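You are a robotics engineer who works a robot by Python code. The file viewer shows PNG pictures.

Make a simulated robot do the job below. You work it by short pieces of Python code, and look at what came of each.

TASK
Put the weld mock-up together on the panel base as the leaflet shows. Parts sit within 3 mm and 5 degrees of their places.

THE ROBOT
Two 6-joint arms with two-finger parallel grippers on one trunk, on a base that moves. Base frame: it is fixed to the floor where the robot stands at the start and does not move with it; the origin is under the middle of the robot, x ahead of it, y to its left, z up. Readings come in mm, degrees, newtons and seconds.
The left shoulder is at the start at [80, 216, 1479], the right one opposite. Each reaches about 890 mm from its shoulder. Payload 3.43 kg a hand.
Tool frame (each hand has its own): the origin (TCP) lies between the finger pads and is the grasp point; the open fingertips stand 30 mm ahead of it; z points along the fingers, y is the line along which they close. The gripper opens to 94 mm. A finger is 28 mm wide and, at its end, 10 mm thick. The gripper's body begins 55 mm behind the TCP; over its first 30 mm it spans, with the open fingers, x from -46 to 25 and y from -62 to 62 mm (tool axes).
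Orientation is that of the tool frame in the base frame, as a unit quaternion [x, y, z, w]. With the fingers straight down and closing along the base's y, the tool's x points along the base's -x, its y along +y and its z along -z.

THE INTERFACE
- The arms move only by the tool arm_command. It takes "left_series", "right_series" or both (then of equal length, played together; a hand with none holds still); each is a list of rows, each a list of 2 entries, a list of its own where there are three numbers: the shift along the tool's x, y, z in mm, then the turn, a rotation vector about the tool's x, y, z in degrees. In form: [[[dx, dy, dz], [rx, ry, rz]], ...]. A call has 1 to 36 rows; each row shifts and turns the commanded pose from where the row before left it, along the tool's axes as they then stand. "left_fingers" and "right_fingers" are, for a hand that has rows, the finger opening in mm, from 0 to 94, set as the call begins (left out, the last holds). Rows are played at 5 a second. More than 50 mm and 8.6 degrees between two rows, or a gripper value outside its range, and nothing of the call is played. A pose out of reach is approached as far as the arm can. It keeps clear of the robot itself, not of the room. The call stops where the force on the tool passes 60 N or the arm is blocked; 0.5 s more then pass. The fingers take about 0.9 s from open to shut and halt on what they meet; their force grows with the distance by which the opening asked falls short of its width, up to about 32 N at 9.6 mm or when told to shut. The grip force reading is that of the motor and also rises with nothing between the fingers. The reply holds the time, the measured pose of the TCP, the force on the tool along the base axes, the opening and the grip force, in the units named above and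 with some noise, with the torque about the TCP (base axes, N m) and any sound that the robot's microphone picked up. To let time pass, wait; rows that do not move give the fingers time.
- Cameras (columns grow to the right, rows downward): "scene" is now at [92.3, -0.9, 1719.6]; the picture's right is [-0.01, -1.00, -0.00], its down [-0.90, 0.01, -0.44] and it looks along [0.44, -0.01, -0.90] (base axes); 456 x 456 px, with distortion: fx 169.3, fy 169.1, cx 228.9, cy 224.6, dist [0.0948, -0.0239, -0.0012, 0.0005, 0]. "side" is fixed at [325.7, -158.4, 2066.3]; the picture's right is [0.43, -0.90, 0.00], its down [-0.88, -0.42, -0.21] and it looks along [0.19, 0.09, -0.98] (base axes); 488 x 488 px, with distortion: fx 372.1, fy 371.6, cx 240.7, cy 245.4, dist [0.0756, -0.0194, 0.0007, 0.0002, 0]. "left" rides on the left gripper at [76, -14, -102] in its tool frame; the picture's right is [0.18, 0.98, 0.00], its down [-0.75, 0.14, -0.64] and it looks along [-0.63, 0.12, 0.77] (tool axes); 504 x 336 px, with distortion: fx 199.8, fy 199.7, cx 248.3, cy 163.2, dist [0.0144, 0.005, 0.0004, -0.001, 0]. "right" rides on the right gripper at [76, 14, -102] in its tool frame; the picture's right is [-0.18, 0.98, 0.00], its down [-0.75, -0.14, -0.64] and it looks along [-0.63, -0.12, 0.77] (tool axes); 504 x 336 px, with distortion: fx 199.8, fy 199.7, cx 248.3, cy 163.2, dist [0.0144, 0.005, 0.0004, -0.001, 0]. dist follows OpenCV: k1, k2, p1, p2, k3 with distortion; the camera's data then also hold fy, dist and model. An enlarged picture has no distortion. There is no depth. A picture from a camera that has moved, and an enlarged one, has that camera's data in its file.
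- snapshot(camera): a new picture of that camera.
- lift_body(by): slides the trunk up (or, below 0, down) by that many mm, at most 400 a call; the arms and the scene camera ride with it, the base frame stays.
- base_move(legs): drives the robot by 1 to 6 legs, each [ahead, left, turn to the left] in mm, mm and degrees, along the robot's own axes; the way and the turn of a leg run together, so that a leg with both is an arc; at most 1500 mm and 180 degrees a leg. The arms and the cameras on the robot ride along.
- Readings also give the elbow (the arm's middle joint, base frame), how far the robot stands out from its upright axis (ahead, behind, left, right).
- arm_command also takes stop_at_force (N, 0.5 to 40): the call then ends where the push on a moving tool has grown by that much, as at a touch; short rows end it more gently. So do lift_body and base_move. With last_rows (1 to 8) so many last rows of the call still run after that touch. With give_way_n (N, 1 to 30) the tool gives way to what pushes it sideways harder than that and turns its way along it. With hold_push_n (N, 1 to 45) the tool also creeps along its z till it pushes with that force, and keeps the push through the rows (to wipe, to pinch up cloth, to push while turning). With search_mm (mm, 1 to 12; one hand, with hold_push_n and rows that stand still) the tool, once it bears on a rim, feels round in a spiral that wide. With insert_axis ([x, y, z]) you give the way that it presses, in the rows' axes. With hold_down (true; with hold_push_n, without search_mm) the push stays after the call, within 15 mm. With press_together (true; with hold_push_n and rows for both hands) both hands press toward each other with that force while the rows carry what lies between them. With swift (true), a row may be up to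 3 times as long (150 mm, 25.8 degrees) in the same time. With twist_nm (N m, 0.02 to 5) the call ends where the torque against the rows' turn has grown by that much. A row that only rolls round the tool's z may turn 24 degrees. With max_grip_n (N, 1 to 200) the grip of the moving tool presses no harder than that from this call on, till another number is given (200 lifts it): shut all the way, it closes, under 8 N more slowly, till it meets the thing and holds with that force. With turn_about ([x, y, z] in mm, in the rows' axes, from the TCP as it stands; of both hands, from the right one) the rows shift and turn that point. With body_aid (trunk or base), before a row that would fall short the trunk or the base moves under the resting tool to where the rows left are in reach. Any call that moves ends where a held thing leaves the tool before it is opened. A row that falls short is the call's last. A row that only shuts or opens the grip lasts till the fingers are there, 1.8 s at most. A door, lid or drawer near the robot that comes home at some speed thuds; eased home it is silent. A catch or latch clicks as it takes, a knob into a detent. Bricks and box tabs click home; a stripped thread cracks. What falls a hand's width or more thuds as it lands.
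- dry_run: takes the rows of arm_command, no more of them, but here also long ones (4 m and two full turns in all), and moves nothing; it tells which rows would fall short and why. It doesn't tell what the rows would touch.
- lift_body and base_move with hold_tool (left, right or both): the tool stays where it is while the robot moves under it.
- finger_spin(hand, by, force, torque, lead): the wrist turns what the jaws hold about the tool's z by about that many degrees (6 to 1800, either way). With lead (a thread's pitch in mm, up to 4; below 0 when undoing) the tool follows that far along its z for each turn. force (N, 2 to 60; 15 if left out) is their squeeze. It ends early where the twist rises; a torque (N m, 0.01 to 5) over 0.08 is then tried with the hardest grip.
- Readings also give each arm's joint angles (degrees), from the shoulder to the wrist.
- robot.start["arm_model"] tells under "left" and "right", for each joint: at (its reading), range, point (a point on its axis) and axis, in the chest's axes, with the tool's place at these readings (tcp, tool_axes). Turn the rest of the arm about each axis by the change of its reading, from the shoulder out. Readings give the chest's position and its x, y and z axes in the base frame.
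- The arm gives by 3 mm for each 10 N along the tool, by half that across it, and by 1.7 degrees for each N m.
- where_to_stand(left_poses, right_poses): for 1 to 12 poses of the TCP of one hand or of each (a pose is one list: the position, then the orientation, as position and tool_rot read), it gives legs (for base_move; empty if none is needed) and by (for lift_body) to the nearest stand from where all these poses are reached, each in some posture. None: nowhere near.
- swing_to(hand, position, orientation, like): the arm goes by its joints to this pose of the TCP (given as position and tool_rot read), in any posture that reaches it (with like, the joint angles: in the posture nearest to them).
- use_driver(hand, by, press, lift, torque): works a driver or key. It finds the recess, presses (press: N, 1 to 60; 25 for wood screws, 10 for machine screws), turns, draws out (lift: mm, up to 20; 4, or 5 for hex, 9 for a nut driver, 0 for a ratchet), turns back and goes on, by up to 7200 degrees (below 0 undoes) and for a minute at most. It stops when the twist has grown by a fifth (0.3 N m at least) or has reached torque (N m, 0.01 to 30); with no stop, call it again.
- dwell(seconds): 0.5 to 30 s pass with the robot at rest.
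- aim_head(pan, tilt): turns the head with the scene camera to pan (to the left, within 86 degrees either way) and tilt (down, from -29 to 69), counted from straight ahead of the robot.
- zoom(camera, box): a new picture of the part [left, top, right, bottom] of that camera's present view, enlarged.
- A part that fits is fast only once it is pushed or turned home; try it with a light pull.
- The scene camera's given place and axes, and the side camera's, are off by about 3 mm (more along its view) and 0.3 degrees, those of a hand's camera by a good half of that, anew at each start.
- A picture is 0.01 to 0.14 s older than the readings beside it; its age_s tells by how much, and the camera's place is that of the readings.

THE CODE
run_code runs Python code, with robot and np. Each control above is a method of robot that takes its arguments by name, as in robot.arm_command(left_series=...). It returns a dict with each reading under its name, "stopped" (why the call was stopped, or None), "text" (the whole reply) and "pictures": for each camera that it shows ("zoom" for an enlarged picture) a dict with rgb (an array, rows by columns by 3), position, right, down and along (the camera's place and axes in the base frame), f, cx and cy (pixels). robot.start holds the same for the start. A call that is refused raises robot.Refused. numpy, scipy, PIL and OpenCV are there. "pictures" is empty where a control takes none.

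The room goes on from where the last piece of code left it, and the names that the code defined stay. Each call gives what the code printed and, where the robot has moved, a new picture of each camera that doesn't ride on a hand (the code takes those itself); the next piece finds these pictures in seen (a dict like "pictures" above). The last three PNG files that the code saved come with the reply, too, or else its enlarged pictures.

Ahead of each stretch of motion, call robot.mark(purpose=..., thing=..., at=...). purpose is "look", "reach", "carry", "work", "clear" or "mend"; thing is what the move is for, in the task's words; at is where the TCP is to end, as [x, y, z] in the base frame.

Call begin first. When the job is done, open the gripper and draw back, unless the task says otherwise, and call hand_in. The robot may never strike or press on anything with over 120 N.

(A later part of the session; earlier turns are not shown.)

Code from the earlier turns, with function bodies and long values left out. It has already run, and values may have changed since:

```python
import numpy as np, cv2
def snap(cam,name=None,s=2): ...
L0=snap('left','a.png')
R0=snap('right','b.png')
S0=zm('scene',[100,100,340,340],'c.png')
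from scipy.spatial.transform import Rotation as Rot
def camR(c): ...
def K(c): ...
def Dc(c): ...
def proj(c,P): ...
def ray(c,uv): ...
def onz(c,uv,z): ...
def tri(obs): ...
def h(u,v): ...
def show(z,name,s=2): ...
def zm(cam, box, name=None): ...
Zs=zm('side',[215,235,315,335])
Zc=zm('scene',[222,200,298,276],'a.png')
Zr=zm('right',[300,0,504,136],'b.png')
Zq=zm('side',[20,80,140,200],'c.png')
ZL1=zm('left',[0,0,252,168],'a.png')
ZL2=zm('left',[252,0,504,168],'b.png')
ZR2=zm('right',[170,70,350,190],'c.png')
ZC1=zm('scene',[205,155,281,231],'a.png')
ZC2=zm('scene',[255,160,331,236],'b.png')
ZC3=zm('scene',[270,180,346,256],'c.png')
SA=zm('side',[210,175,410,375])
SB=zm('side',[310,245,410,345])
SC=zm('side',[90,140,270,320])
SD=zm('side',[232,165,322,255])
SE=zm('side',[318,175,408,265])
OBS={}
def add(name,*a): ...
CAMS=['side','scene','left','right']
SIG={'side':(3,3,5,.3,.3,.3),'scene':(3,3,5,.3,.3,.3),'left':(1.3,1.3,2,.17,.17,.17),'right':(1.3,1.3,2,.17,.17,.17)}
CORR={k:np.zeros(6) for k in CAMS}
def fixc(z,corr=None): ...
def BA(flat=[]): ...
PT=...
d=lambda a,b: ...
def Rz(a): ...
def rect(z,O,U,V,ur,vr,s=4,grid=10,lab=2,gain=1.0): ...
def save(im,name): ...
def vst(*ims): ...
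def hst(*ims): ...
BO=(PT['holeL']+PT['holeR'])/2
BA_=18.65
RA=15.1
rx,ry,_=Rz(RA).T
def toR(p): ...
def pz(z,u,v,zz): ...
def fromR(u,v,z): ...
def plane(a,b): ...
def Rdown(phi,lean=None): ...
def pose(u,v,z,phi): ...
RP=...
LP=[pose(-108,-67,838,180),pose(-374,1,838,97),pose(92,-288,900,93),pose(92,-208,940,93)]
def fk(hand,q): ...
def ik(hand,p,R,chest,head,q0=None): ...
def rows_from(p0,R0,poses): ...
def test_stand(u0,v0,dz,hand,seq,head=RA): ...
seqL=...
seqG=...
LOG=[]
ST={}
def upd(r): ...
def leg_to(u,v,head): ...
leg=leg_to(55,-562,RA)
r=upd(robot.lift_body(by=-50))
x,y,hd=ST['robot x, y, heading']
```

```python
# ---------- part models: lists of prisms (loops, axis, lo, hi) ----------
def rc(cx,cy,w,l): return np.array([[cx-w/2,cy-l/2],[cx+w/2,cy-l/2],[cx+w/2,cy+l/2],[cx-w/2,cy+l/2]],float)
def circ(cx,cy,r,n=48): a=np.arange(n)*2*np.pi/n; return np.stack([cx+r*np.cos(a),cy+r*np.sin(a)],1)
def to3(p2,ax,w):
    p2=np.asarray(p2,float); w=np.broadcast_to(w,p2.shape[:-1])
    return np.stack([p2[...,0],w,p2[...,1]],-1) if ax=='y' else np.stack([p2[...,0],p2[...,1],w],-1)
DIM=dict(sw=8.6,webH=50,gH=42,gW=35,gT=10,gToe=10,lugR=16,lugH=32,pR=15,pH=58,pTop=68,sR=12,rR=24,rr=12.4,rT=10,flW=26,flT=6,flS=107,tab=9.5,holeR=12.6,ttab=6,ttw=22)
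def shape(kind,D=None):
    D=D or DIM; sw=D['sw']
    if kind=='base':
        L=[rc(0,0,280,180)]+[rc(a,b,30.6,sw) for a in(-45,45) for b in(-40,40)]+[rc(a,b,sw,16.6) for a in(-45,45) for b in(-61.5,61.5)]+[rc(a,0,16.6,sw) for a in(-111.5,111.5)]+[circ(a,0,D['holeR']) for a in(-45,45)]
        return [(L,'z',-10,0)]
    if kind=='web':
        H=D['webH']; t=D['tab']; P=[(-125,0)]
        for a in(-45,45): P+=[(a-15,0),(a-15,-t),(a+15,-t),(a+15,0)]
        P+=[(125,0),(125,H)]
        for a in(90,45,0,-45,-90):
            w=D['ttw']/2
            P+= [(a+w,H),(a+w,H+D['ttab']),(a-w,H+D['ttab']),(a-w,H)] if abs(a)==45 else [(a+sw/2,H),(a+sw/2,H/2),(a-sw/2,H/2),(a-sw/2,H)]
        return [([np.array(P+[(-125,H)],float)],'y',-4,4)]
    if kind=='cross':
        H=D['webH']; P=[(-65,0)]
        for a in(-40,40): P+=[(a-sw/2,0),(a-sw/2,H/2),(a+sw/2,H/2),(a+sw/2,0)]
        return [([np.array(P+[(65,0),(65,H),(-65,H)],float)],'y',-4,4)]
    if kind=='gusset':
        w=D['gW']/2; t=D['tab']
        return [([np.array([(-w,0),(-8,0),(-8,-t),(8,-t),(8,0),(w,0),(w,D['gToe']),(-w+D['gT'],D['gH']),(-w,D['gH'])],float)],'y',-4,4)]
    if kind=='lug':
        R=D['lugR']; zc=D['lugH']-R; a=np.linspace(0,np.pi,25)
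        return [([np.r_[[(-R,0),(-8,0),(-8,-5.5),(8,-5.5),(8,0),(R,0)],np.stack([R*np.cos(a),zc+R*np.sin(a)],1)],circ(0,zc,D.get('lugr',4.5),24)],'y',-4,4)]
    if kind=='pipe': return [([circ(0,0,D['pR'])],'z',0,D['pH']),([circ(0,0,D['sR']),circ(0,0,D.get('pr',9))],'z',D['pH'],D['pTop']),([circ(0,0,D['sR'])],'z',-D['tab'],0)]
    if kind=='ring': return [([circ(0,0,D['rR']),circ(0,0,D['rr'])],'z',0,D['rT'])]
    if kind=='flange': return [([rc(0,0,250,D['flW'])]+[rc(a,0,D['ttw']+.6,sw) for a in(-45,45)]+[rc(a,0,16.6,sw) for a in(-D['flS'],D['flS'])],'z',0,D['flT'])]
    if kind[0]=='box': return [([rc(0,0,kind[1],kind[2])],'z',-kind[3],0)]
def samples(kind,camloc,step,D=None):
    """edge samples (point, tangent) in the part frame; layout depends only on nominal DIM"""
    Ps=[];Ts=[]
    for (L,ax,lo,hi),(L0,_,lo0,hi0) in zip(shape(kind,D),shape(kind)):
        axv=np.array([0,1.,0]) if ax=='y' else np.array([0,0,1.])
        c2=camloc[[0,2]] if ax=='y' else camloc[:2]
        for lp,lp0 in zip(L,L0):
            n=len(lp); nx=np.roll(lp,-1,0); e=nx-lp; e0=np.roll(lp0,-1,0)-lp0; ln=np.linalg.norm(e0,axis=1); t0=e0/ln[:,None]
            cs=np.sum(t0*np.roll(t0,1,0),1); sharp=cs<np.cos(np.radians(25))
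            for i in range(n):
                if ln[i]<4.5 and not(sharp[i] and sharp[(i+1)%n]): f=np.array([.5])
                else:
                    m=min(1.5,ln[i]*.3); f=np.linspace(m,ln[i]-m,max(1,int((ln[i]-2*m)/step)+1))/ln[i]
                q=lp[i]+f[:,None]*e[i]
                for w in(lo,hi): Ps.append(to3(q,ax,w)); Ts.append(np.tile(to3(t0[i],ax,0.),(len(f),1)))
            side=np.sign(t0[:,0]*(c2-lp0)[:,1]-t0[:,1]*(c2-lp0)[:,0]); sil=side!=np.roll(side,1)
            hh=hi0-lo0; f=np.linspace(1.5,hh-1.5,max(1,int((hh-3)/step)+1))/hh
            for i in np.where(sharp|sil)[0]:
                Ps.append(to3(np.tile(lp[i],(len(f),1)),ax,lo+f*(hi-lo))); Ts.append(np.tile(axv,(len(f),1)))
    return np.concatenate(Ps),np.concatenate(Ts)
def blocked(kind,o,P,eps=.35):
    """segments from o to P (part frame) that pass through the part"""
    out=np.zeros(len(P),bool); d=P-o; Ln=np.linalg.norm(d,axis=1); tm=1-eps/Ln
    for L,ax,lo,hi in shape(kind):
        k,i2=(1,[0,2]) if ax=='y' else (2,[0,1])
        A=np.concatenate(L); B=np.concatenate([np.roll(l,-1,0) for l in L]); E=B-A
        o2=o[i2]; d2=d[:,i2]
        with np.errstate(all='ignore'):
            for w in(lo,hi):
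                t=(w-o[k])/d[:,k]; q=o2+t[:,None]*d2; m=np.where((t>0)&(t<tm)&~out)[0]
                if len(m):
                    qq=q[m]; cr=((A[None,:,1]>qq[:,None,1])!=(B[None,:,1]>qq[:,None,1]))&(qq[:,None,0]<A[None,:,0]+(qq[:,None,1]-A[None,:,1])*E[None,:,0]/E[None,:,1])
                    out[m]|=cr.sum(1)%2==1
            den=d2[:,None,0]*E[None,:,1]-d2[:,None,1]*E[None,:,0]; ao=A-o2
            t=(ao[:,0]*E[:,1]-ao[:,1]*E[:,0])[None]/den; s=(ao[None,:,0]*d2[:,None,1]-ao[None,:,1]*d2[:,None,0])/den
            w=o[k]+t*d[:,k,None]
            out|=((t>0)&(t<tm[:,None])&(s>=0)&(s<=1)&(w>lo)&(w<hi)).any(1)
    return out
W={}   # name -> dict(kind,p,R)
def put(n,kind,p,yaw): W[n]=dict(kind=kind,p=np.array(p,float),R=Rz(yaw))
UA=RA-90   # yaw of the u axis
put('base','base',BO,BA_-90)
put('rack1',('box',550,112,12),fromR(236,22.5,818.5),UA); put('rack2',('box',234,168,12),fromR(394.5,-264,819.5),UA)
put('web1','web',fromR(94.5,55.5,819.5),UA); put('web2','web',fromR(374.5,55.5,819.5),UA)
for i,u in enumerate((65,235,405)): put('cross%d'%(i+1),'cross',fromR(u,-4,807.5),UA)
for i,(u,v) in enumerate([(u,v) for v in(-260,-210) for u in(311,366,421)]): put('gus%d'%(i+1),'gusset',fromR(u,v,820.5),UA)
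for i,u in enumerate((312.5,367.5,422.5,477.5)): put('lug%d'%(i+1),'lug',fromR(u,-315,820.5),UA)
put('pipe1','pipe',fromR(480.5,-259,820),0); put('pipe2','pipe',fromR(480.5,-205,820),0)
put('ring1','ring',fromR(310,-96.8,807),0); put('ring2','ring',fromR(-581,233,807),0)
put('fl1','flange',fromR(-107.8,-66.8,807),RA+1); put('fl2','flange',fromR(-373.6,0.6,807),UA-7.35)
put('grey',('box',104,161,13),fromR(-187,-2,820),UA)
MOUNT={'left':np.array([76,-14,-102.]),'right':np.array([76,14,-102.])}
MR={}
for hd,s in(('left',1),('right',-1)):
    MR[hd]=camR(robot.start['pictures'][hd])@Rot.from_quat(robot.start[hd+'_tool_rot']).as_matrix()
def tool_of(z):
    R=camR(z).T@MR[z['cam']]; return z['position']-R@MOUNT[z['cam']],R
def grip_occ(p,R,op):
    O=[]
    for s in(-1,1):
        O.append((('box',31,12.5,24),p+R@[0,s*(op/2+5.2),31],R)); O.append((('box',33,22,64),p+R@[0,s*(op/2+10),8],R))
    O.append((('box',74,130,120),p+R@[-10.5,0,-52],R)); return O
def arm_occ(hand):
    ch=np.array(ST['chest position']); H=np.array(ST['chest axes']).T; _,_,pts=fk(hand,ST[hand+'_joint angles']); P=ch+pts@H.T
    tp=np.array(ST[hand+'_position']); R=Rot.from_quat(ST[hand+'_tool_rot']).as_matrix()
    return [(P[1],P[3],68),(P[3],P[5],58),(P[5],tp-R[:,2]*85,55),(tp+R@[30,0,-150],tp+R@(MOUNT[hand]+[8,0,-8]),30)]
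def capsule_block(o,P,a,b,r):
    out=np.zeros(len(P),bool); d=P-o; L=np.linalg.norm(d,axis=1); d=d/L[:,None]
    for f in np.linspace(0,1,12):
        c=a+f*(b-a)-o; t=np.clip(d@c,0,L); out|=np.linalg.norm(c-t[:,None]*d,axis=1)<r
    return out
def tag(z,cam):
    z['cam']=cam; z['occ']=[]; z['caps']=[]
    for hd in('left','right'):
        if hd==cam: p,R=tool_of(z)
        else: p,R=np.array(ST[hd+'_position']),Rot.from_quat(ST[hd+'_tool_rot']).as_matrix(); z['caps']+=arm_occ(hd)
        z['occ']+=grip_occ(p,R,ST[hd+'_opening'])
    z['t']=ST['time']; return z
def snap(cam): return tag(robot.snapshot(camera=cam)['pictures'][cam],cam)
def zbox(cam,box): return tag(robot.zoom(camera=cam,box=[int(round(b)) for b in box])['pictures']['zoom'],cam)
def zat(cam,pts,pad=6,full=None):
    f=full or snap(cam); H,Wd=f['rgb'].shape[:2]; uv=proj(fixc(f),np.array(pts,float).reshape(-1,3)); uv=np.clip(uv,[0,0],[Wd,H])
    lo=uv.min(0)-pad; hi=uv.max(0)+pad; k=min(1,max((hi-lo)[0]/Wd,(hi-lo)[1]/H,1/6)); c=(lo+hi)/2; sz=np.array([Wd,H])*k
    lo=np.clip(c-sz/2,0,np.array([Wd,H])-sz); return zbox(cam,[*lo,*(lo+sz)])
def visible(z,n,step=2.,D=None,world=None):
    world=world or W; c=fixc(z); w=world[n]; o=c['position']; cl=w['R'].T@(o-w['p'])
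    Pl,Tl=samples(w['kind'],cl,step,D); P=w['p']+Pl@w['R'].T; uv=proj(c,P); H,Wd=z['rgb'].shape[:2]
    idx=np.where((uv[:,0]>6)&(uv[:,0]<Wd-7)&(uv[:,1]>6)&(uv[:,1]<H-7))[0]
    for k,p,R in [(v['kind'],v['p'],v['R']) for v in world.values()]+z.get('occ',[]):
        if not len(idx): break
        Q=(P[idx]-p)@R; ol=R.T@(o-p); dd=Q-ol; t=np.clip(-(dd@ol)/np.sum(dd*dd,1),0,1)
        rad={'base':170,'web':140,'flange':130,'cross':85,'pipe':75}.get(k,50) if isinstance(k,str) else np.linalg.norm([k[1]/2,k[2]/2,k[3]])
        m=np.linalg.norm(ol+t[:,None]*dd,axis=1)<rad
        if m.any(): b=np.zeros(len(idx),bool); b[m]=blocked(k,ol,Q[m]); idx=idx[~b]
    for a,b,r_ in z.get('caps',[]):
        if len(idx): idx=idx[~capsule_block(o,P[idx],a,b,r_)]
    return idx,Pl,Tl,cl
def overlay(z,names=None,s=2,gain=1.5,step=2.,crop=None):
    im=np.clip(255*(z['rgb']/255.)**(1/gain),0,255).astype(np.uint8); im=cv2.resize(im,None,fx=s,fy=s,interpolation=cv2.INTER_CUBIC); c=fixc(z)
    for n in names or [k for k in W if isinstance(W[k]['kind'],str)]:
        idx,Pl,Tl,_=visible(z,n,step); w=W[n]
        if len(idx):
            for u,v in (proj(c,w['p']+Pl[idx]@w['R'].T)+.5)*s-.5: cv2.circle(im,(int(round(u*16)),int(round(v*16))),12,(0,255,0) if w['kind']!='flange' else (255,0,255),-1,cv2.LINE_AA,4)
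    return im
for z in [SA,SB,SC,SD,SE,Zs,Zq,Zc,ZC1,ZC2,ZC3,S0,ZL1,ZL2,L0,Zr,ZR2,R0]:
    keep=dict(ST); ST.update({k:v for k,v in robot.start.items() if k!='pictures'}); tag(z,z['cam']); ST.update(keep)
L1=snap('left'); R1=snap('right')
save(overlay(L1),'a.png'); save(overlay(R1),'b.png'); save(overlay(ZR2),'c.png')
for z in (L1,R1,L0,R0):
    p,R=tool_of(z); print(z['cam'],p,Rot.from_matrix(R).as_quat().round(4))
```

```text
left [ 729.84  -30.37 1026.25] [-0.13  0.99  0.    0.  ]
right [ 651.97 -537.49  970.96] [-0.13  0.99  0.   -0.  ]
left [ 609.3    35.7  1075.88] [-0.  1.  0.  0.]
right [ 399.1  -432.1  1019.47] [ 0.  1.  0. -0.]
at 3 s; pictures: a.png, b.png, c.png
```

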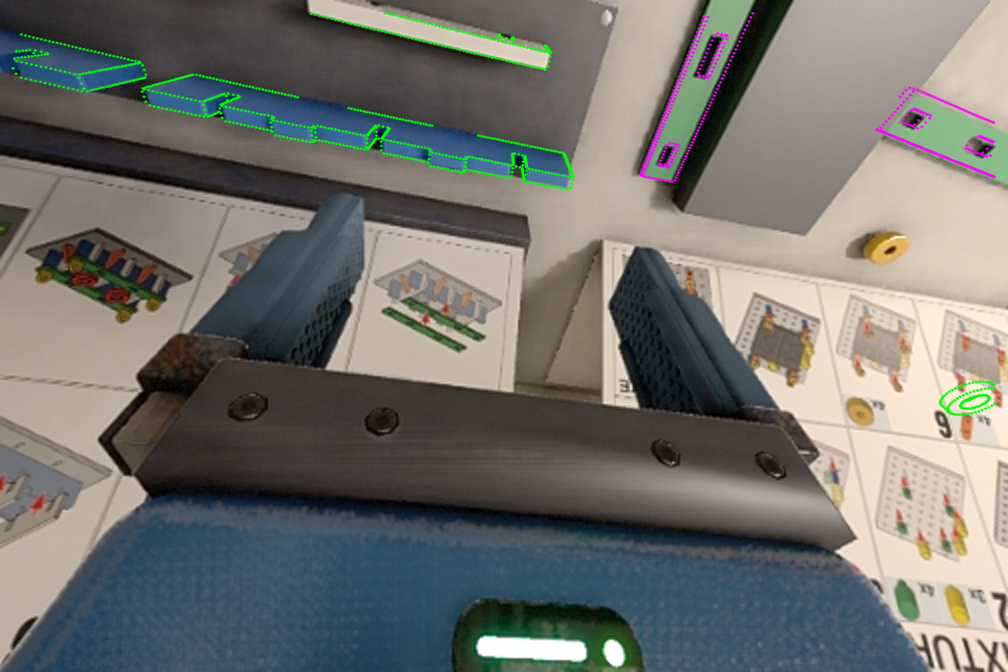

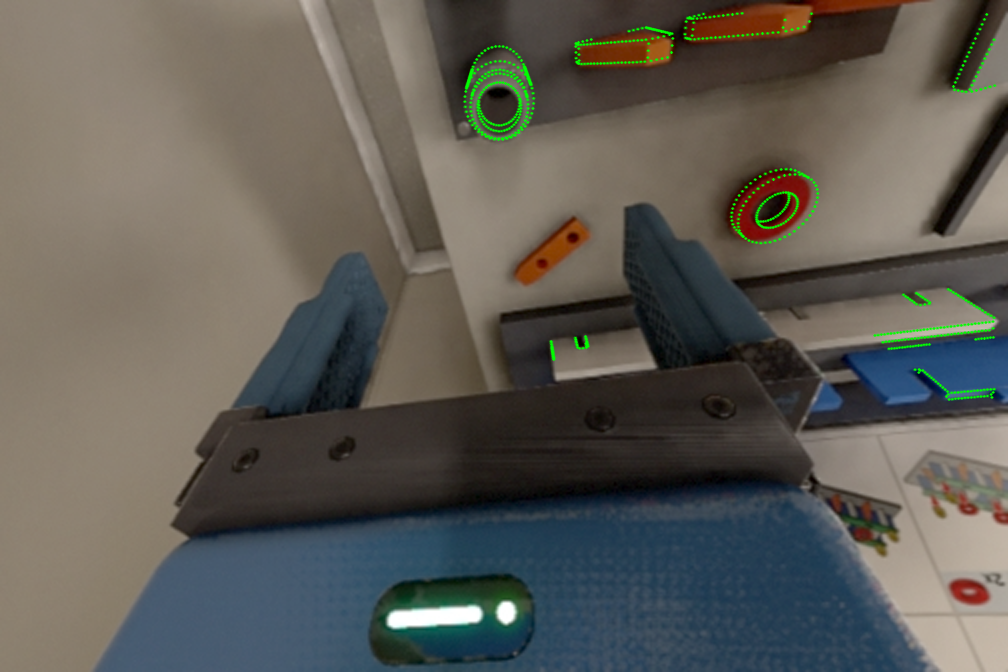

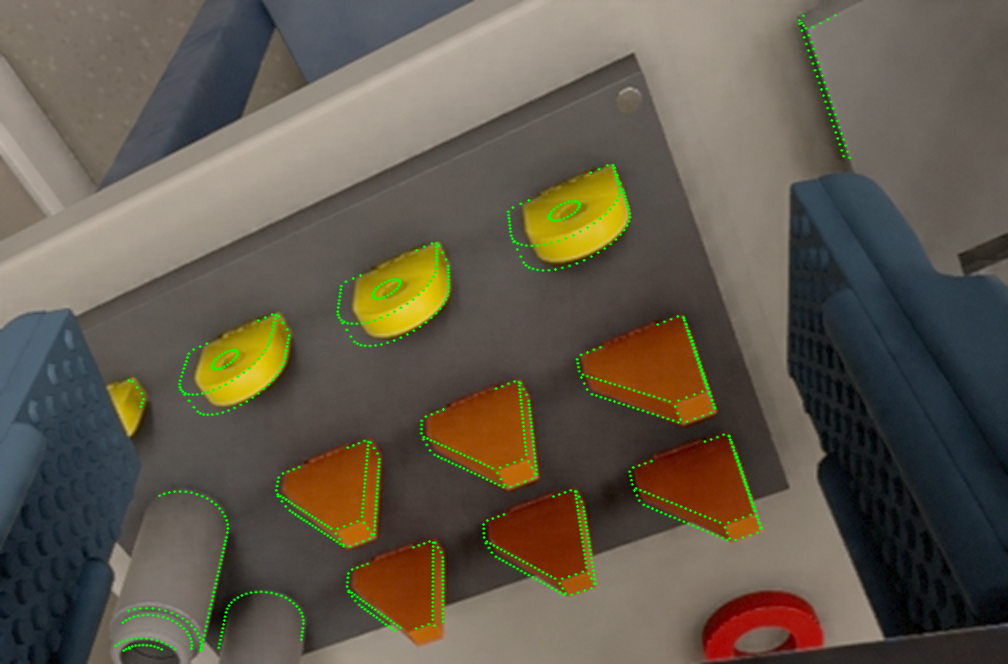

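```python
from scipy.ndimage import map_coordinates, gaussian_filter
def prep(z):
    if 'sm' not in z:
        a=(z['rgb']/255.).astype(np.float32); z['sm']=cv2.GaussianBlur(a,(0,0),0.7)
    return z['sm']
KD={'base':['holeR'],'web':['webH','ttab','ttw','tab'],'cross':['webH'],'gusset':['gH','gW','gT','gToe','tab'],'lug':['lugR','lugH','lugr'],'pipe':['pR','pH','pTop','sR','pr','tab'],'ring':['rR','rr','rT'],'flange':['flW','flT','flS','ttw']}
DIM.setdefault('lugr',4.5); DIM.setdefault('pr',9.)
def measure(z,n,rad,dims=(),step=2.,thr=.012):
    world=z.get('world',W); w=world[n]; idx,Pl,Tl,cl=visible(z,n,step,world=world)
    if len(idx)<3: return None
    c=fixc(z); Pl=Pl[idx]; P=w['p']+Pl@w['R'].T; uv=proj(c,P); t=proj(c,P+.05*Tl[idx]@w['R'].T)-uv; tl=np.linalg.norm(t,axis=1); t/=tl[:,None]+1e-12; nn=np.stack([-t[:,1],t[:,0]],1)
    ppm=c['f']/np.linalg.norm(P-c['position'],axis=1); R_=float(np.clip(rad*np.median(ppm),2.0,30))
    s=np.arange(-np.ceil(R_)-1.5,np.ceil(R_)+1.51,.25); sm=prep(z); prof=0
    for o in(-1.2,0,1.2):
        q=(uv[:,None]+s[None,:,None]*nn[:,None]+o*t[:,None]).astype(np.float32); prof=prof+cv2.remap(sm,q[...,0],q[...,1],cv2.INTER_CUBIC,borderMode=cv2.BORDER_REPLICATE)/3
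    g=np.linalg.norm(prof[:,4:]-prof[:,:-4],axis=2); sg=s[2:-2]
    pk=(g[:,1:-1]>g[:,:-2])&(g[:,1:-1]>=g[:,2:]); sc=np.where(pk&(np.abs(sg[1:-1])<=R_),np.minimum(g[:,1:-1],.15)*np.exp(-.5*(sg[1:-1]/(.6*R_))**2),0)
    j=sc.argmax(1)+1; ii=np.arange(len(j)); a,b,cc=g[ii,j-1],g[ii,j],g[ii,j+1]; off=sg[j]+.25*.5*(a-cc)/(a-2*b+cc-1e-9)
    ok=(sc.max(1)>0)&(b>thr)
    # drop samples with another model edge close beside them (ambiguous)
    d=uv[None]-uv[:,None]; dn=np.abs((d*nn[:,None]).sum(2)); dt=np.abs((d*t[:,None]).sum(2)); far3=np.linalg.norm(np.cross(Pl[None]-Pl[:,None],Tl[idx][:,None]),axis=2)>1.2
    ok&=~((dn<2.5)&(dt<step*tl[:,None]/.05*.6+.5)&far3&(np.abs(t@t.T)>.9)).any(1)
    if ok.sum()<3: return None
    dP={}
    for k in dims:
        if k in KD[w['kind']]:
            D=dict(DIM); D[k]+=.1; dP[k]=((samples(w['kind'],cl,step,D)[0][idx]-Pl)/.1)[ok]
    return dict(z=z,n=n,w=w,Pl=Pl[ok],m=(uv+off[:,None]*nn)[ok],nn=nn[ok],wt=np.minimum(b[ok]/.05,1)**.5,dP=dP,ppm=float(np.median(ppm)))
def fit(pics,names,cams=(),dims=(),rads=(3,1.5,.8),psig=(5,5,5,.02,.02,3),sig={},pts=False,verbose=True,fixed=(),step=2.,picsig=None):
    p0={}
    for it,rad in enumerate(rads):
        MS=[m for z in pics for n in (z.get('names',names) if names is None else names) if n in z.get('world',W) for m in [measure(z,n,rad,dims,step)] if m]
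        ws={}; [ws.setdefault(id(m['w']),(m['n'],m['w'])) for m in MS if m['n'] not in fixed]
        col={}; N=0
        for k,(n,w) in ws.items(): col[k]=N; N+=6; p0.setdefault(k,(w['p'].copy(),w['R'].copy()))
        for k in cams: col[k]=N; N+=6
        for k in dims: col[k]=N; N+=1; p0.setdefault(k,DIM[k])
        pn=list(OBS) if pts else []
        for k in pn: col['pt'+k]=N; N+=3
        for gn in range(4):
            Hs=np.zeros((N,N)); gr=np.zeros(N)
            def acc(J,r): nonlocal Hs,gr; Hs+=J.T@J; gr+=J.T@r
            def camJ(J,z,c,P,JP):
                if z['cam'] in cams:
                    Rc=camR(c); k=col[z['cam']]; J[:,k:k+3]=-JP@Rc.T; J[:,k+3:k+6]=-np.radians(1)*np.cross(P-c['position'],JP)@Rc.T
            for m in MS:
                z,w=m['z'],m['w']; c=fixc(z); P=w['p']+m['Pl']@w['R'].T; uv=proj(c,P); r=((uv-m['m'])*m['nn']).sum(1)
                JP=np.stack([((proj(c,P+.01*e)-uv)*m['nn']).sum(1)/.01 for e in np.eye(3)],1)
                s0=np.hypot(.5,.1*m['ppm']); sc=max(s0,rad*m['ppm']*.35/(1+gn)); wt=m['wt']/np.sqrt(1+(r/sc)**2)/(1+(r/(4*sc))**2)/s0/max(1,np.sqrt(len(r)/25))
                J=np.zeros((len(r),N))
                if id(w) in col: k=col[id(w)]; J[:,k:k+3]=JP; J[:,k+3:k+6]=np.radians(1)*np.cross(P-w['p'],JP)
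                camJ(J,z,c,P,JP)
                for k,dP in m['dP'].items(): J[:,col[k]]=(JP*(dP@w['R'].T)).sum(1)
                acc(J*wt[:,None],r*wt); m['r']=r
            for n in pn:
                for z,uv in OBS[n]:
                    c=fixc(z); P=PT[n]; u0=proj(c,P); JP=np.stack([(proj(c,P+.01*e)-u0)/.01 for e in np.eye(3)],1); J=np.zeros((2,N)); k=col['pt'+n]; J[:,k:k+3]=JP; camJ(J,z,c,np.tile(P,(2,1)),JP); r=u0-uv; wt=1/.8/np.sqrt(1+(r/1.)**2); acc(J*wt[:,None],r*wt)
            for k,(n,w) in ws.items():
                sg=np.array(sig.get(n,w.get('sig',psig)),float); pp,RR=p0[k]; d=np.r_[w['p']-pp,Rot.from_matrix(w['R']@RR.T).as_rotvec(degrees=True)]
                if w['kind'] in('pipe','ring'): sg[5]=.01
                B=np.zeros((6,6)); B[:3,:3]=B[3:,3:]=RR.T; J=np.zeros((6,N)); J[:,col[k]:col[k]+6]=B/sg[:,None]; acc(J,B@d/sg)
            for k in cams: sg=np.array(SIG[k]); i=col[k]+np.arange(6); Hs[i,i]+=1/sg**2; gr[i]+=(CORR[k]-CP.get(k,0))/sg**2
            for k in dims: i=col[k]; Hs[i,i]+=1/4; gr[i]+=(DIM[k]-p0[k])/4
            dx=-np.linalg.solve(Hs,gr)
            for k,(n,w) in ws.items(): d=dx[col[k]:col[k]+6]; w['p']=w['p']+d[:3]; w['R']=Rot.from_rotvec(d[3:],degrees=True).as_matrix()@w['R']
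            for k in cams: CORR[k]=CORR[k]+dx[col[k]:col[k]+6]
            for k in dims:
                DIM[k]+=dx[col[k]]
                for m in MS:
                    if k in m['dP']: m['Pl']=m['Pl']+m['dP'][k]*dx[col[k]]
            for n in pn: PT[n]=PT[n]+dx[col['pt'+n]:col['pt'+n]+3]
    sd=np.sqrt(np.diag(np.linalg.inv(Hs)))
    if verbose:
        for k,(n,w) in ws.items():
            e=Rot.from_matrix(Rz(UA).T@w['R']).as_euler('ZYX',degrees=True); rr=np.concatenate([m['r']/m['ppm'] for m in MS if m['w'] is w])
            print(n,'uvz',toR(w['p']),'ypr',e,'moved',toR(w['p'])-toR(p0[k][0]),'sd',sd[col[k]:col[k]+6][[0,1,2,5]],'n',len(rr),'mad %.2f'%np.median(np.abs(rr)))
        for k in cams: print(k,CORR[k],sd[col[k]:col[k]+6])
        if dims: print({k:(round(DIM[k],2),round(sd[col[k]],2)) for k in dims})
    return MS
CP={}
def corners(n,ext=0):
    w=W[n]; P=np.concatenate([to3(L[0],ax,t) for L,ax,lo,hi in shape(w['kind']) for t in(lo,hi)]); return w['p']+P@w['R'].T
P1=[zbox('left',[0,0,300,200]),zbox('left',[252,0,504,168]),zbox('right',[200,0,440,160]),zbox('right',[340,80,504,190])]
fs=snap('scene'); fd=snap('side')
P1+=[zat('scene',corners('base'),full=fs),zat('scene',corners('rack2'),full=fs),zat('scene',corners('web2'),full=fs),zat('side',corners('fl2'),full=fd)]
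P0=[Zs,SB,SD,SE,Zc,ZC1,ZC2,ZC3,ZL1,ZL2,Zr,ZR2,SC]
DIM['lugR']=14.5; DIM['lugH']=30
for i in range(4): W['lug%d'%(i+1)]['p']+=1.5*ry
parts=[k for k in W if isinstance(W[k]['kind'],str) and k!='ring2']
import time; t0=time.time()
MS=fit(P0+P1,parts,cams=CAMS,dims=['webH','ttab','ttw','gH','gW','gT','gToe','lugR','lugH','lugr','pR','pH','pTop','sR','pr','rR','rr','rT','flW','flT','flS','holeR'],rads=(2.5,1.5,1),pts=True)
print(time.time()-t0)
save(overlay(P1[2]),'a.png'); save(overlay(ZR2),'b.png'); save(overlay(P1[1]),'c.png')
```

```text
base uvz [  92.56 -247.4   816.  ] ypr [3.48 0.   0.  ] moved [ 0.09  0.7  -0.68] sd [0.52 0.46 0.8  0.05] n 4023 mad 0.16
gus1 uvz [ 310.44 -258.37  818.99] ypr [ 0.35  0.   -0.  ] moved [-0.56  1.63 -1.51] sd [0.67 0.45 0.86 0.32] n 450 mad 0.11
gus2 uvz [ 365.44 -258.36  819.18] ypr [ 0.61 -0.   -0.  ] moved [-0.56  1.64 -1.32] sd [0.7  0.46 0.85 0.29] n 448 mad 0.12
gus3 uvz [ 420.43 -258.33  819.24] ypr [ 0.73 -0.   -0.  ] moved [-0.57  1.67 -1.26] sd [0.74 0.46 0.86 0.37] n 360 mad 0.14
gus4 uvz [ 310.37 -208.38  819.14] ypr [ 0.28 -0.   -0.  ] moved [-0.63  1.62 -1.36] sd [0.65 0.43 0.84 0.26] n 444 mad 0.08
gus5 uvz [ 365.49 -208.29  819.18] ypr [ 0.32 -0.   -0.  ] moved [-0.51  1.71 -1.32] sd [0.68 0.43 0.82 0.2 ] n 529 mad 0.10
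gus6 uvz [ 420.61 -208.19  819.03] ypr [ 0.29 -0.   -0.  ] moved [-0.39  1.81 -1.47] sd [0.72 0.43 0.83 0.22] n 507 mad 0.14
lug1 uvz [ 310.38 -313.45  819.05] ypr [ 0.63  0.   -0.  ] moved [-0.62  1.55 -1.45] sd [0.68 0.48 0.89 0.32] n 347 mad 0.12
pipe1 uvz [ 479.78 -258.48  821.67] ypr [74.9  0.  -0. ] moved [-0.72  0.52  1.67] sd [0.79 0.47 0.92 0.01] n 299 mad 0.16
pipe2 uvz [ 480.51 -203.21  819.27] ypr [74.9  0.  -0. ] moved [ 0.01  1.79 -0.73] sd [0.76 0.43 0.84 0.01] n 596 mad 0.14
ring1 uvz [310.58 -95.06 803.34] ypr [74.9 -0.  -0. ] moved [ 0.58  1.74 -3.66] sd [0.62 0.37 0.8  0.01] n 1190 mad 0.15
web1 uvz [ 94.87  56.44 819.42] ypr [ 0.05 -0.    0.  ] moved [ 0.37  0.94 -0.08] sd [0.45 0.31 0.82 0.06] n 2024 mad 0.14
cross1 uvz [ 64.99  -3.64 808.38] ypr [ 0.03 -0.    0.  ] moved [-0.01  0.36  0.88] sd [0.44 0.33 0.85 0.07] n 868 mad 0.09
cross2 uvz [234.99  -3.59 808.61] ypr [0.08 0.   0.  ] moved [-0.01  0.41  1.11] sd [0.55 0.33 0.82 0.07] n 1306 mad 0.14
web2 uvz [375.13  56.84 819.35] ypr [0.08 0.   0.  ] moved [ 0.63  1.34 -0.15] sd [0.66 0.33 0.84 0.06] n 2183 mad 0.19
cross3 uvz [405.25  -3.2  808.23] ypr [0.09 0.   0.  ] moved [0.25 0.8  0.73] sd [0.69 0.36 0.87 0.08] n 945 mad 0.13
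fl1 uvz [-108.37  -65.67  806.96] ypr [91.11  0.   -0.  ] moved [-0.57  1.13 -0.04] sd [0.39 0.36 1.12 0.07] n 467 mad 0.07
lug2 uvz [ 365.2  -313.65  819.54] ypr [-0.09  0.    0.  ] moved [-0.8   1.35 -0.96] sd [0.73 0.49 0.9  0.56] n 200 mad 0.11
fl2 uvz [-372.29   -0.54  813.71] ypr [-7.33 -0.    0.  ] moved [ 1.31 -1.14  6.71] sd [0.32 0.63 1.23 0.07] n 522 mad 0.23
lug3 uvz [ 420.33 -313.38  819.17] ypr [0.13 0.   0.  ] moved [-0.67  1.62 -1.33] sd [1.83 1.08 2.79 0.91] n 87 mad 0.11
lug4 uvz [ 475.04 -314.    819.4 ] ypr [-2.59 -0.   -0.  ] moved [-0.96  1.   -1.1 ] sd [2.47 1.73 3.9  2.1 ] n 14 mad 0.07
side [-0.51  1.58  1.36 -0.18  0.01 -0.13] [1.41 1.31 0.92 0.06 0.06 0.05]
scene [-0.    4.35  5.27 -0.1  -0.19 -0.08] [0.81 0.71 0.83 0.03 0.04 0.05]
left [-1.34  2.89  0.95 -0.05  0.16  0.01] [0.47 0.6  0.73 0.05 0.05 0.05]
right [ 0.86 -2.11 -3.43 -0.22 -0.   -0.04] [0.48 0.73 0.84 0.04 0.04 0.05]
{'webH': (np.float64(48.85), np.float64(0.15)), 'ttab': (np.float64(6.56), np.float64(0.27)), 'ttw': (np.float64(21.87), np.float64(0.34)), 'gH': (np.float64(43.17), np.float64(0.22)), 'gW': (np.float64(33.85), np.float64(0.1)), 'gT': (np.float64(9.86), np.float64(0.1)), 'gToe': (np.float64(9.56), np.float64(0.29)), 'lugR': (np.float64(13.8), np.float64(0.08)), 'lugH': (np.float64(29.08), np.float64(0.37)), 'lugr': (np.float64(4.93), np.float64(0.21)), 'pR': (np.float64(14.97), np.float64(0.05)), 'pH': (np.float64(56.38), np.float64(0.3)), 'pTop': (np.float64(67.38), np.float64(0.3)), 'sR': (np.float64(12.13), np.float64(0.08)), 'pr': (np.float64(9.41), np.float64(0.07)), 'rR': (np.float64(23.87), np.float64(0.04)), 'rr': (np.float64(12.7), np.float64(0.04)), 'rT': (np.float64(9.39), np.float64(0.15)), 'flW': (np.float64(26.22), np.float64(0.14)), 'flT': (np.float64(3.3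), np.float64(0.71)), 'flS': (np.float64(106.94), np.float64(0.27)), 'holeR': (np.float64(12.72), np.float64(0.1))}
18.411975383758545
at 3 s; pictures: a.png, b.png, c.png
```

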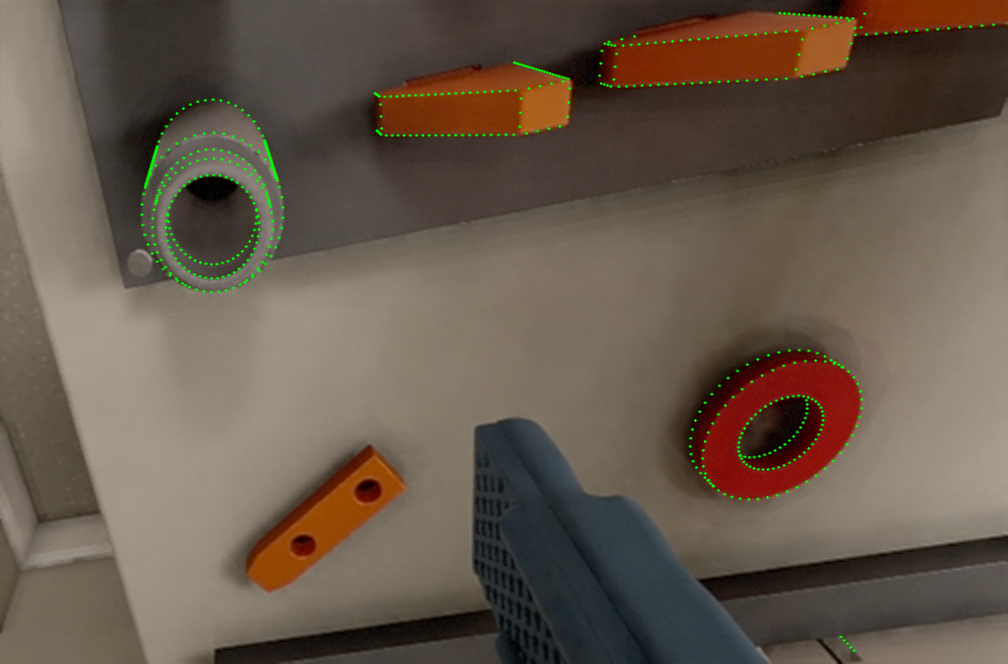

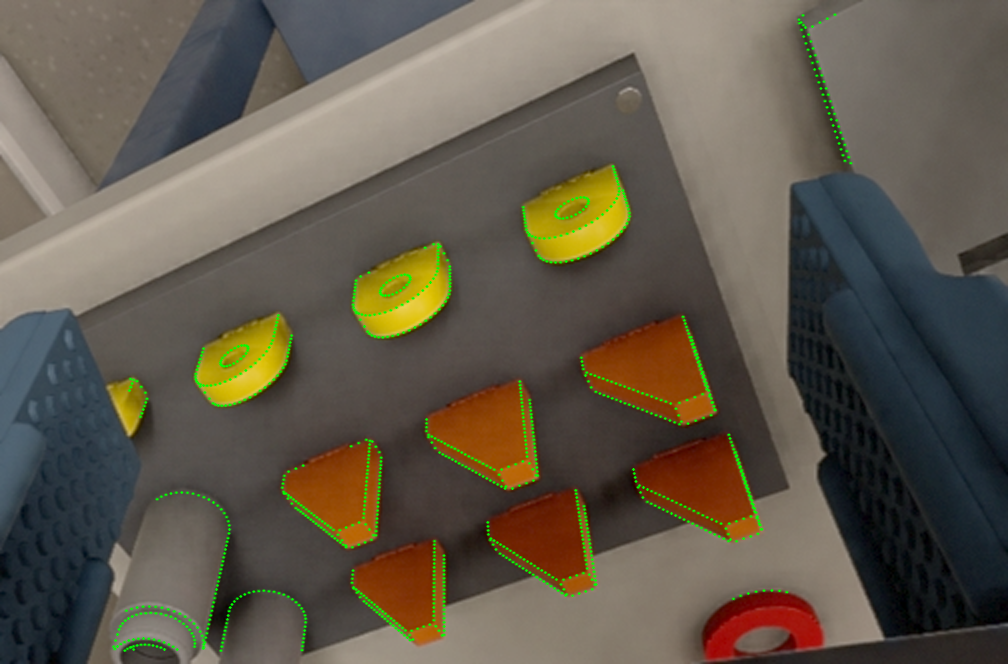

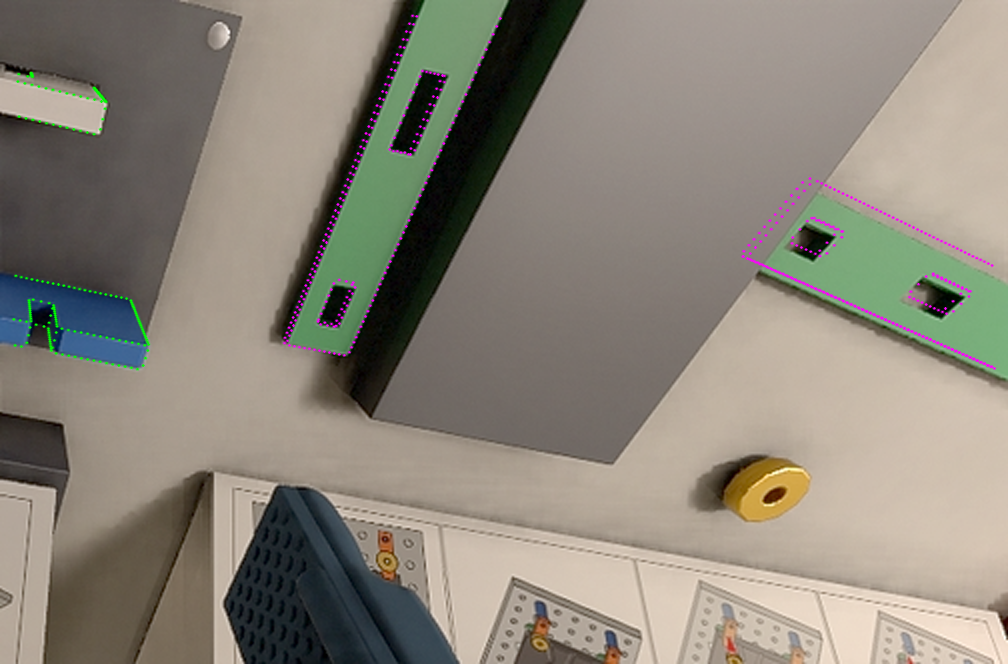

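```python
DIM.update(webH=50,ttab=6,ttw=22,gH=43.6,gW=34,gT=10,gToe=10,lugR=14,lugH=29.6,lugr=5,pR=15,pH=57,pTop=68,sR=12.2,pr=9.4,rR=24,rr=12.7,rT=10,flW=26,flT=6,flS=107,holeR=12.7)
put('fl1','flange',fromR(-108.4,-65.7,804),RA+1.1); put('fl2','flange',fromR(-373.6,1.5,804),UA-7.35); put('ring2','ring',fromR(-582,235,804),0)
put('rack1',('box',550,112,15),fromR(236,23,818.3),UA); put('rack2',('box',234,168,15),fromR(394.5,-263,818.3),UA)
PAIRS={'left':[],'right':[]}
def addpair(hand,z,st=None):
    st=st or ST; R=Rot.from_quat(st[hand+'_tool_rot']).as_matrix(); PAIRS[hand].append((R.T@(z['position']-np.array(st[hand+'_position'])),camR(z)@R))
    MOUNT[hand]=np.mean([a for a,b in PAIRS[hand]],0); MR[hand]=Rot.from_matrix([b for a,b in PAIRS[hand]]).mean().as_matrix()
for hd,z,st in(('left',L0,robot.start),('right',R0,robot.start),('left',L1,ST),('right',R1,ST)): addpair(hd,z,st)
def tool(hand,pair=True):
    z=snap(hand)
    if pair and (not hasattr(tool,hand) or getattr(tool,hand)!=ST['time']): addpair(hand,z); setattr(tool,hand,ST['time'])
    return tool_of(z)
tool.left=tool.right=ST['time']
def R6(k): return Rdown(k[3])@Rot.from_euler('YX',[k[4],k[5]],degrees=True).as_matrix()
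def k_of(p,R,near=180):
    e=Rot.from_matrix(Rdown(0).T@R).as_euler('ZYX',degrees=True); ph=-e[0]; ph+=360*round((near-ph)/360)
    return np.r_[toR(p),ph,e[1],e[2]]
PHI={'left':180,'right':180}
def cur(hand):
    k=k_of(*tool(hand),near=PHI[hand]); PHI[hand]=k[3]; return k
def K6(k): k=np.array(k,float); return np.r_[k,np.zeros(6-len(k))]
def curve(keys,rnd=25):
    keys=[K6(k) for k in keys]; pts=[keys[0]]
    for i in range(1,len(keys)-1):
        a,b,c=keys[i-1:i+2]; la,lc=np.linalg.norm((b-a)[:3])+1e-6,np.linalg.norm((c-b)[:3])+1e-6; rr=rnd[i-1] if hasattr(rnd,'__len__') else rnd
        A=b+(a-b)*min(.5 if i>1 else .9,rr/la); C=b+(c-b)*min(.5 if i<len(keys)-2 else .9,rr/lc)
        pts+=list(np.linspace(pts[-1],A,30)[1:]); pts+=[(1-t)**2*A+2*t*(1-t)*b+t*t*C for t in np.linspace(0,1,20)[1:]]
    pts+=list(np.linspace(pts[-1],keys[-1],30)[1:]); return np.array(pts)
def timed(pts,vmax=46,wmax=8.2,n=None,v0=.3,v1=.22,acc=.3):
    d=np.diff(pts,axis=0); s=np.r_[0,np.cumsum(np.maximum(np.linalg.norm(d[:,:3],axis=1)/vmax,np.linalg.norm(d[:,3:],axis=1)/wmax))]+np.arange(len(pts))*1e-9
    m=1
    while True:
        v=np.minimum(1,np.minimum(v0+acc*np.arange(m),v1+acc*np.arange(m)[::-1]))
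        if v.sum()>=s[-1] and m>=(n or 0): break
        m+=1
    ss=np.cumsum(v)/v.sum()*s[-1]
    return np.stack([np.interp(ss,s,pts[:,j]) for j in range(6)],1)
def plan(hand,keys,rnd=25,pre=0,post=0,**kw):
    k0=cur(hand); ks=timed(curve([k0]+list(keys),rnd),**kw); ks=np.array([k0]*pre+list(ks)+[ks[-1]]*post)
    return rows_from(fromR(*k0[:3]),R6(k0),[(fromR(*k[:3]),R6(k)) for k in ks]),ks
def brief(r,hands):
    s='t %.1f stopped=%s'%(r['time'],r['stopped'])
    for hd in hands: s+=' | %s at %s F %s T %s open %.1f grip %.1f'%(hd,cur(hd),r[hd+'_wrist_force'],r[hd+'_torque'],r[hd+'_opening'],r[hd+'_gripper_force'])
    known=('time','left_','right_','trunk','robot x','stands','chest','head pan','stopped')
    ex=[l for l in r['text'].split('\n') if not l.startswith(known)]
    print(s,*ex)
def go(hand,keys,fingers=None,check=True,pk={},**kw):
    rows,ks=plan(hand,keys,**pk); a={hand+'_series':rows}
    if check:
        t=robot.dry_run(**a)['text']
        if 'every row' not in t: raise RuntimeError(t)
    if fingers is not None: a[hand+'_fingers']=fingers
    r=upd(robot.arm_command(**a,**kw)); PHI[hand]=ks[-1][3]; brief(r,[hand]); return r
def mark(purpose,thing,k): robot.mark(purpose=purpose,thing=thing,at=[round(float(x),1) for x in fromR(*k[:3])])
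print(cur('left'),cur('right'),MOUNT)
rr,kr=plan('right',[(375,56.8,916,270)]); rl,kl=plan('left',[(-120,-40,1005,180),(-230,-130,950,180)],rnd=60,n=len(rr)); print(len(rr),len(rl))
print(robot.dry_run(left_series=rl,right_series=rr)['text'])
print(kr[:,:4].round(0))
save(np.zeros((8,8,3),np.uint8),'a.png')
```

```text
[  19.26   46.02 1026.53  180.21   -0.09   -0.04] [ 487.45 -163.14  968.54  180.32    0.05   -0.03] {'left': array([  77.76,  -14.31, -101.59]), 'right': array([  75.71,   12.37, -104.49])}
14 14
left hand would fall short: row 6, 7 (row 6: joint 5 at its end (1 is at the shoulder); short by 28.0 mm and 0.0 degrees; another posture of the arm reaches the last pose; with body_aid the robot looks for a place from which the rows are in reach)
[[ 484. -157.  967.  183.]
 [ 479. -146.  964.  187.]
 [ 470. -128.  960.  195.]
 [ 460. -109.  956.  202.]
 [ 450.  -90.  951.  210.]
 [ 440.  -70.  946.  218.]
 [ 430.  -51.  942.  226.]
 [ 420.  -31.  937.  234.]
 [ 410.  -12.  932.  242.]
 [ 400.    7.  928.  250.]
 [ 390.   27.  923.  258.]
 [ 382.   42.  919.  264.]
 [ 377.   53.  917.  268.]
 [ 375.   57.  916.  270.]]
at 3 s; pictures: scene, side, a.png
```

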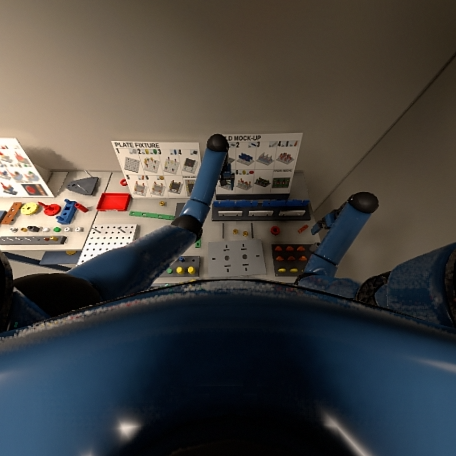

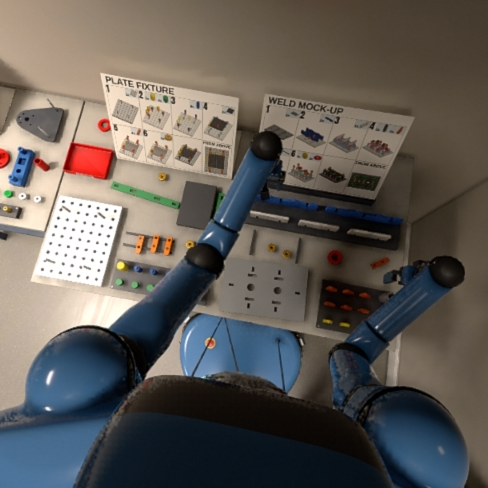

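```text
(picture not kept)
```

```python
rl,kl=plan('left',[(-230,-130,945,180)],n=len(rr))
t=robot.dry_run(left_series=rl,right_series=rr)['text']; print(t); assert 'every row' in t
mark('reach','blue web',(375,56.8,865))
r=upd(robot.arm_command(left_series=rl,right_series=rr,right_fingers=36)); PHI['right']=270; brief(r,['left','right'])
print(ST['chest position'],ST['right_joint angles'],PAIRS['right'][-1][0],PAIRS['left'][-1][0])
R2=snap('right'); L2=snap('left')
P2=[zbox('right',[100,0,400,200]),zbox('right',[260,0,504,200]),zbox('left',[0,0,300,200]),zbox('left',[204,0,504,200])]
save(overlay(P2[0]),'a.png'); save(overlay(R2),'b.png'); save(overlay(L2),'c.png')
```

```text
every row is in reach
t 6.8 stopped=None | left at [-230.37 -128.93  945.38  180.16   -0.07   -0.04] F [-0.4, 0.4, -0.8] T [0.01, 0.01, -0.05] open 93.7 grip 0.1 | right at [376.73  55.02 914.79 269.71  -0.09  -0.15] F [-0.2, 0.8, 0.4] T [-0.03, 0.02, 0.04] open 35.9 grip 0.0 left joints allow a turn about the tool's z of: [160.0, -180.0] right joints allow a turn about the tool's z of: [270.0, -70.0]
[152.4, -226.4, 1429.9] [10.9, 33.6, 0.0, 58.1, 0.1, -91.8, -100.4] [  79.06   15.28 -104.19] [  76.36  -13.13 -102.  ]
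at 7 s; pictures: scene, side, a.png, b.png, c.png
```

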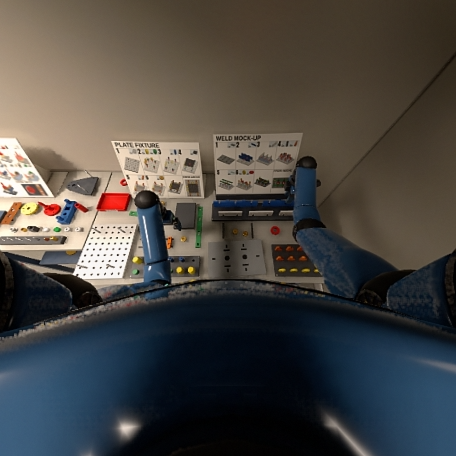

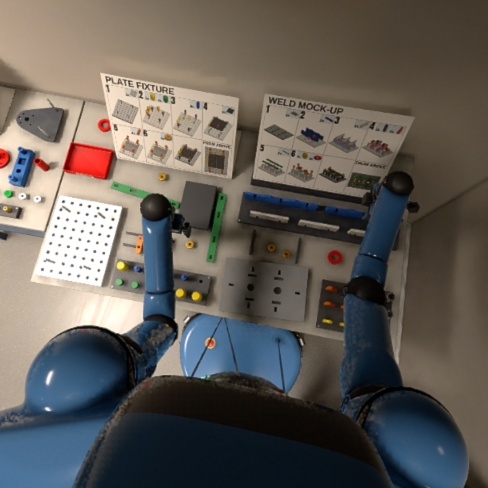

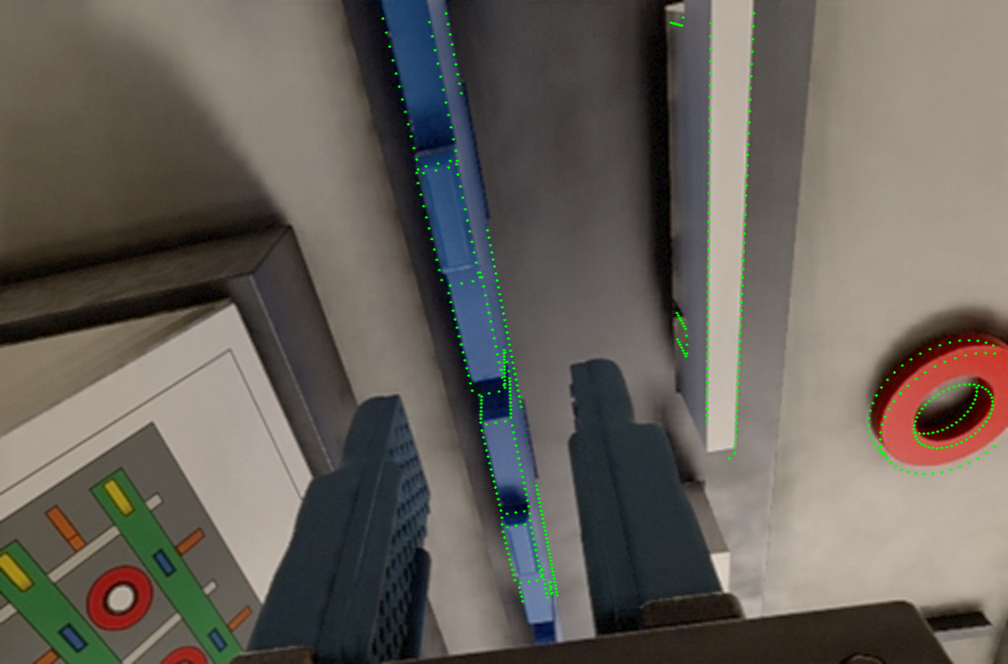

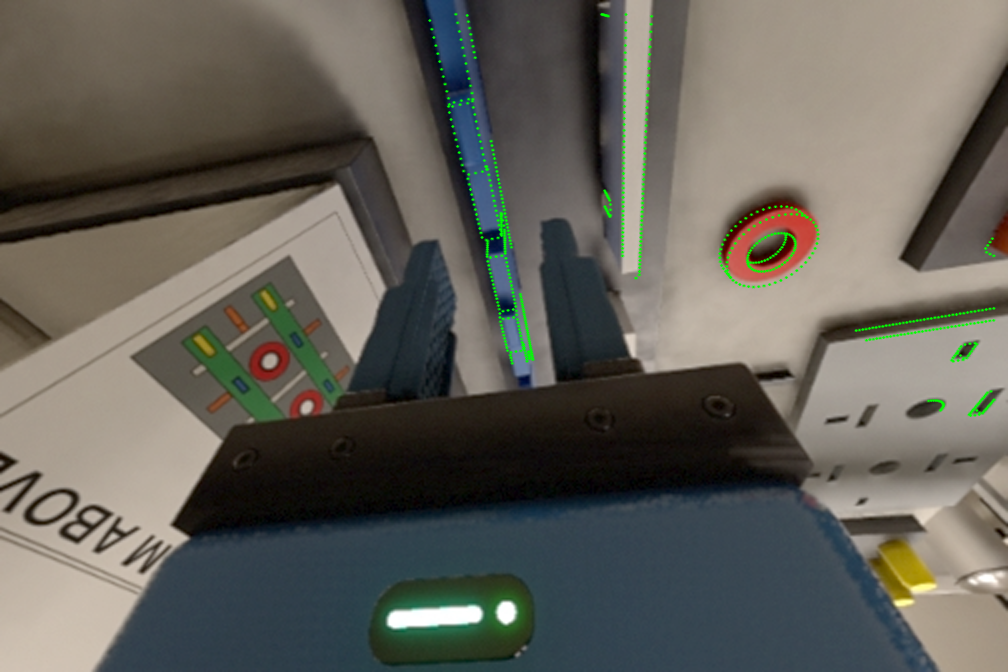

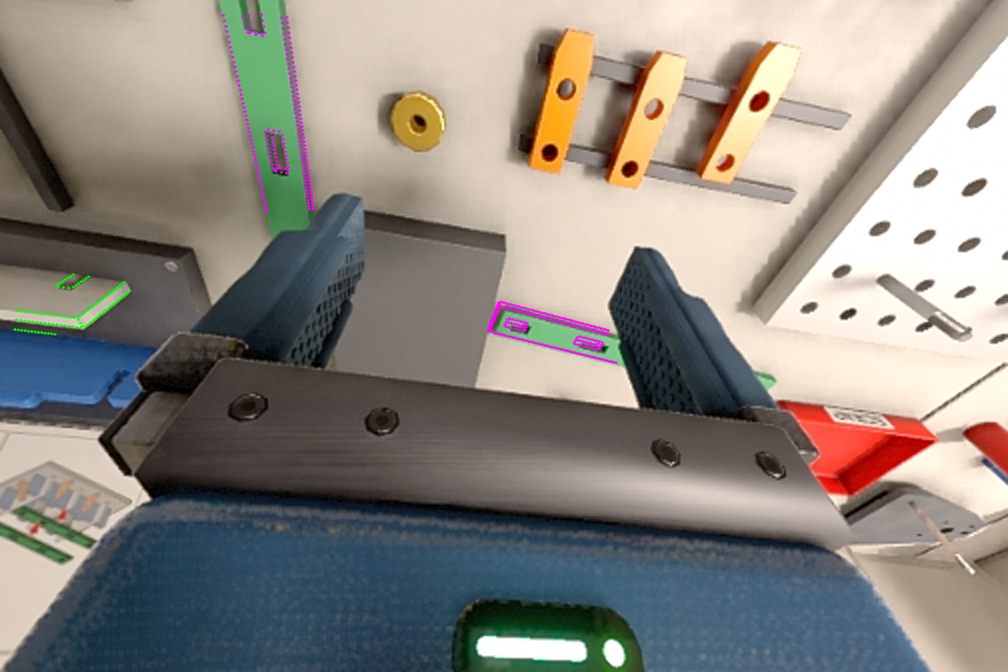

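```python
print(toR(np.array(ST['right_position'])),ST['right_tool_rot'])
A=[]
for i in range(4):
    r=upd(robot.dwell(seconds=.5)); z=snap('right'); A.append(r['right_position'])
    print(r['right_position'],r['right_tool_rot'],r['left_position'],r['chest position'],z['position'],z['along']*100,list(r['pictures']))
for rr_ in LOG[:4]:
    for hd in('left','right'):
        p,R,_=fk(hd,rr_[hd+'_joint angles']); H=np.array(rr_['chest axes']).T
        print(hd,np.array(rr_['chest position'])+H@p-np.array(rr_[hd+'_position']),{k:v['position'] for k,v in rr_['pictures'].items() if k==hd})
```

```text
[374.63  56.97 914.9 ] [0.792, -0.61, -0.001, 0.001]
[834.9, -369.9, 914.5] [0.792, -0.61, -0.001, 0.001] [496.7, 164.5, 944.9] [153.4, -226.0, 1428.5] [ 840.5 -450.2 1018.8] [ -4.89  64.16 -76.55] []
[834.9, -369.9, 914.5] [0.792, -0.61, -0.001, 0.001] [496.8, 164.5, 945.0] [153.4, -226.0, 1428.5] [ 840.5 -450.3 1018.8] [ -4.88  64.16 -76.56] []
[834.8, -369.9, 914.5] [0.792, -0.61, -0.001, 0.001] [496.8, 164.5, 945.0] [153.4, -226.0, 1428.5] [ 840.4 -450.3 1018.7] [ -4.89  64.16 -76.55] []
[834.8, -369.9, 914.5] [0.792, -0.61, -0.001, 0.001] [496.8, 164.5, 945.0] [153.3, -226.0, 1428.5] [ 840.4 -450.3 1018.8] [ -4.89  64.16 -76.56] []
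left [0.38 0.02 0.48] {'left': array([ 533.1,   21.5, 1177.7])}
right [1.1  0.06 0.59] {'right': array([ 323.1, -418.3, 1121.5])}
left [-1.09 -1.06 -1.06] {}
right [-0.95  0.22 -0.91] {}
left [-0.56 -0.49  1.26] {}
right [-0.71 -0.3   1.25] {}
left [-0.78  0.57  0.49] {}
right [-0.33 -0.18  1.24] {}
at 9 s; pictures: scene, side
```

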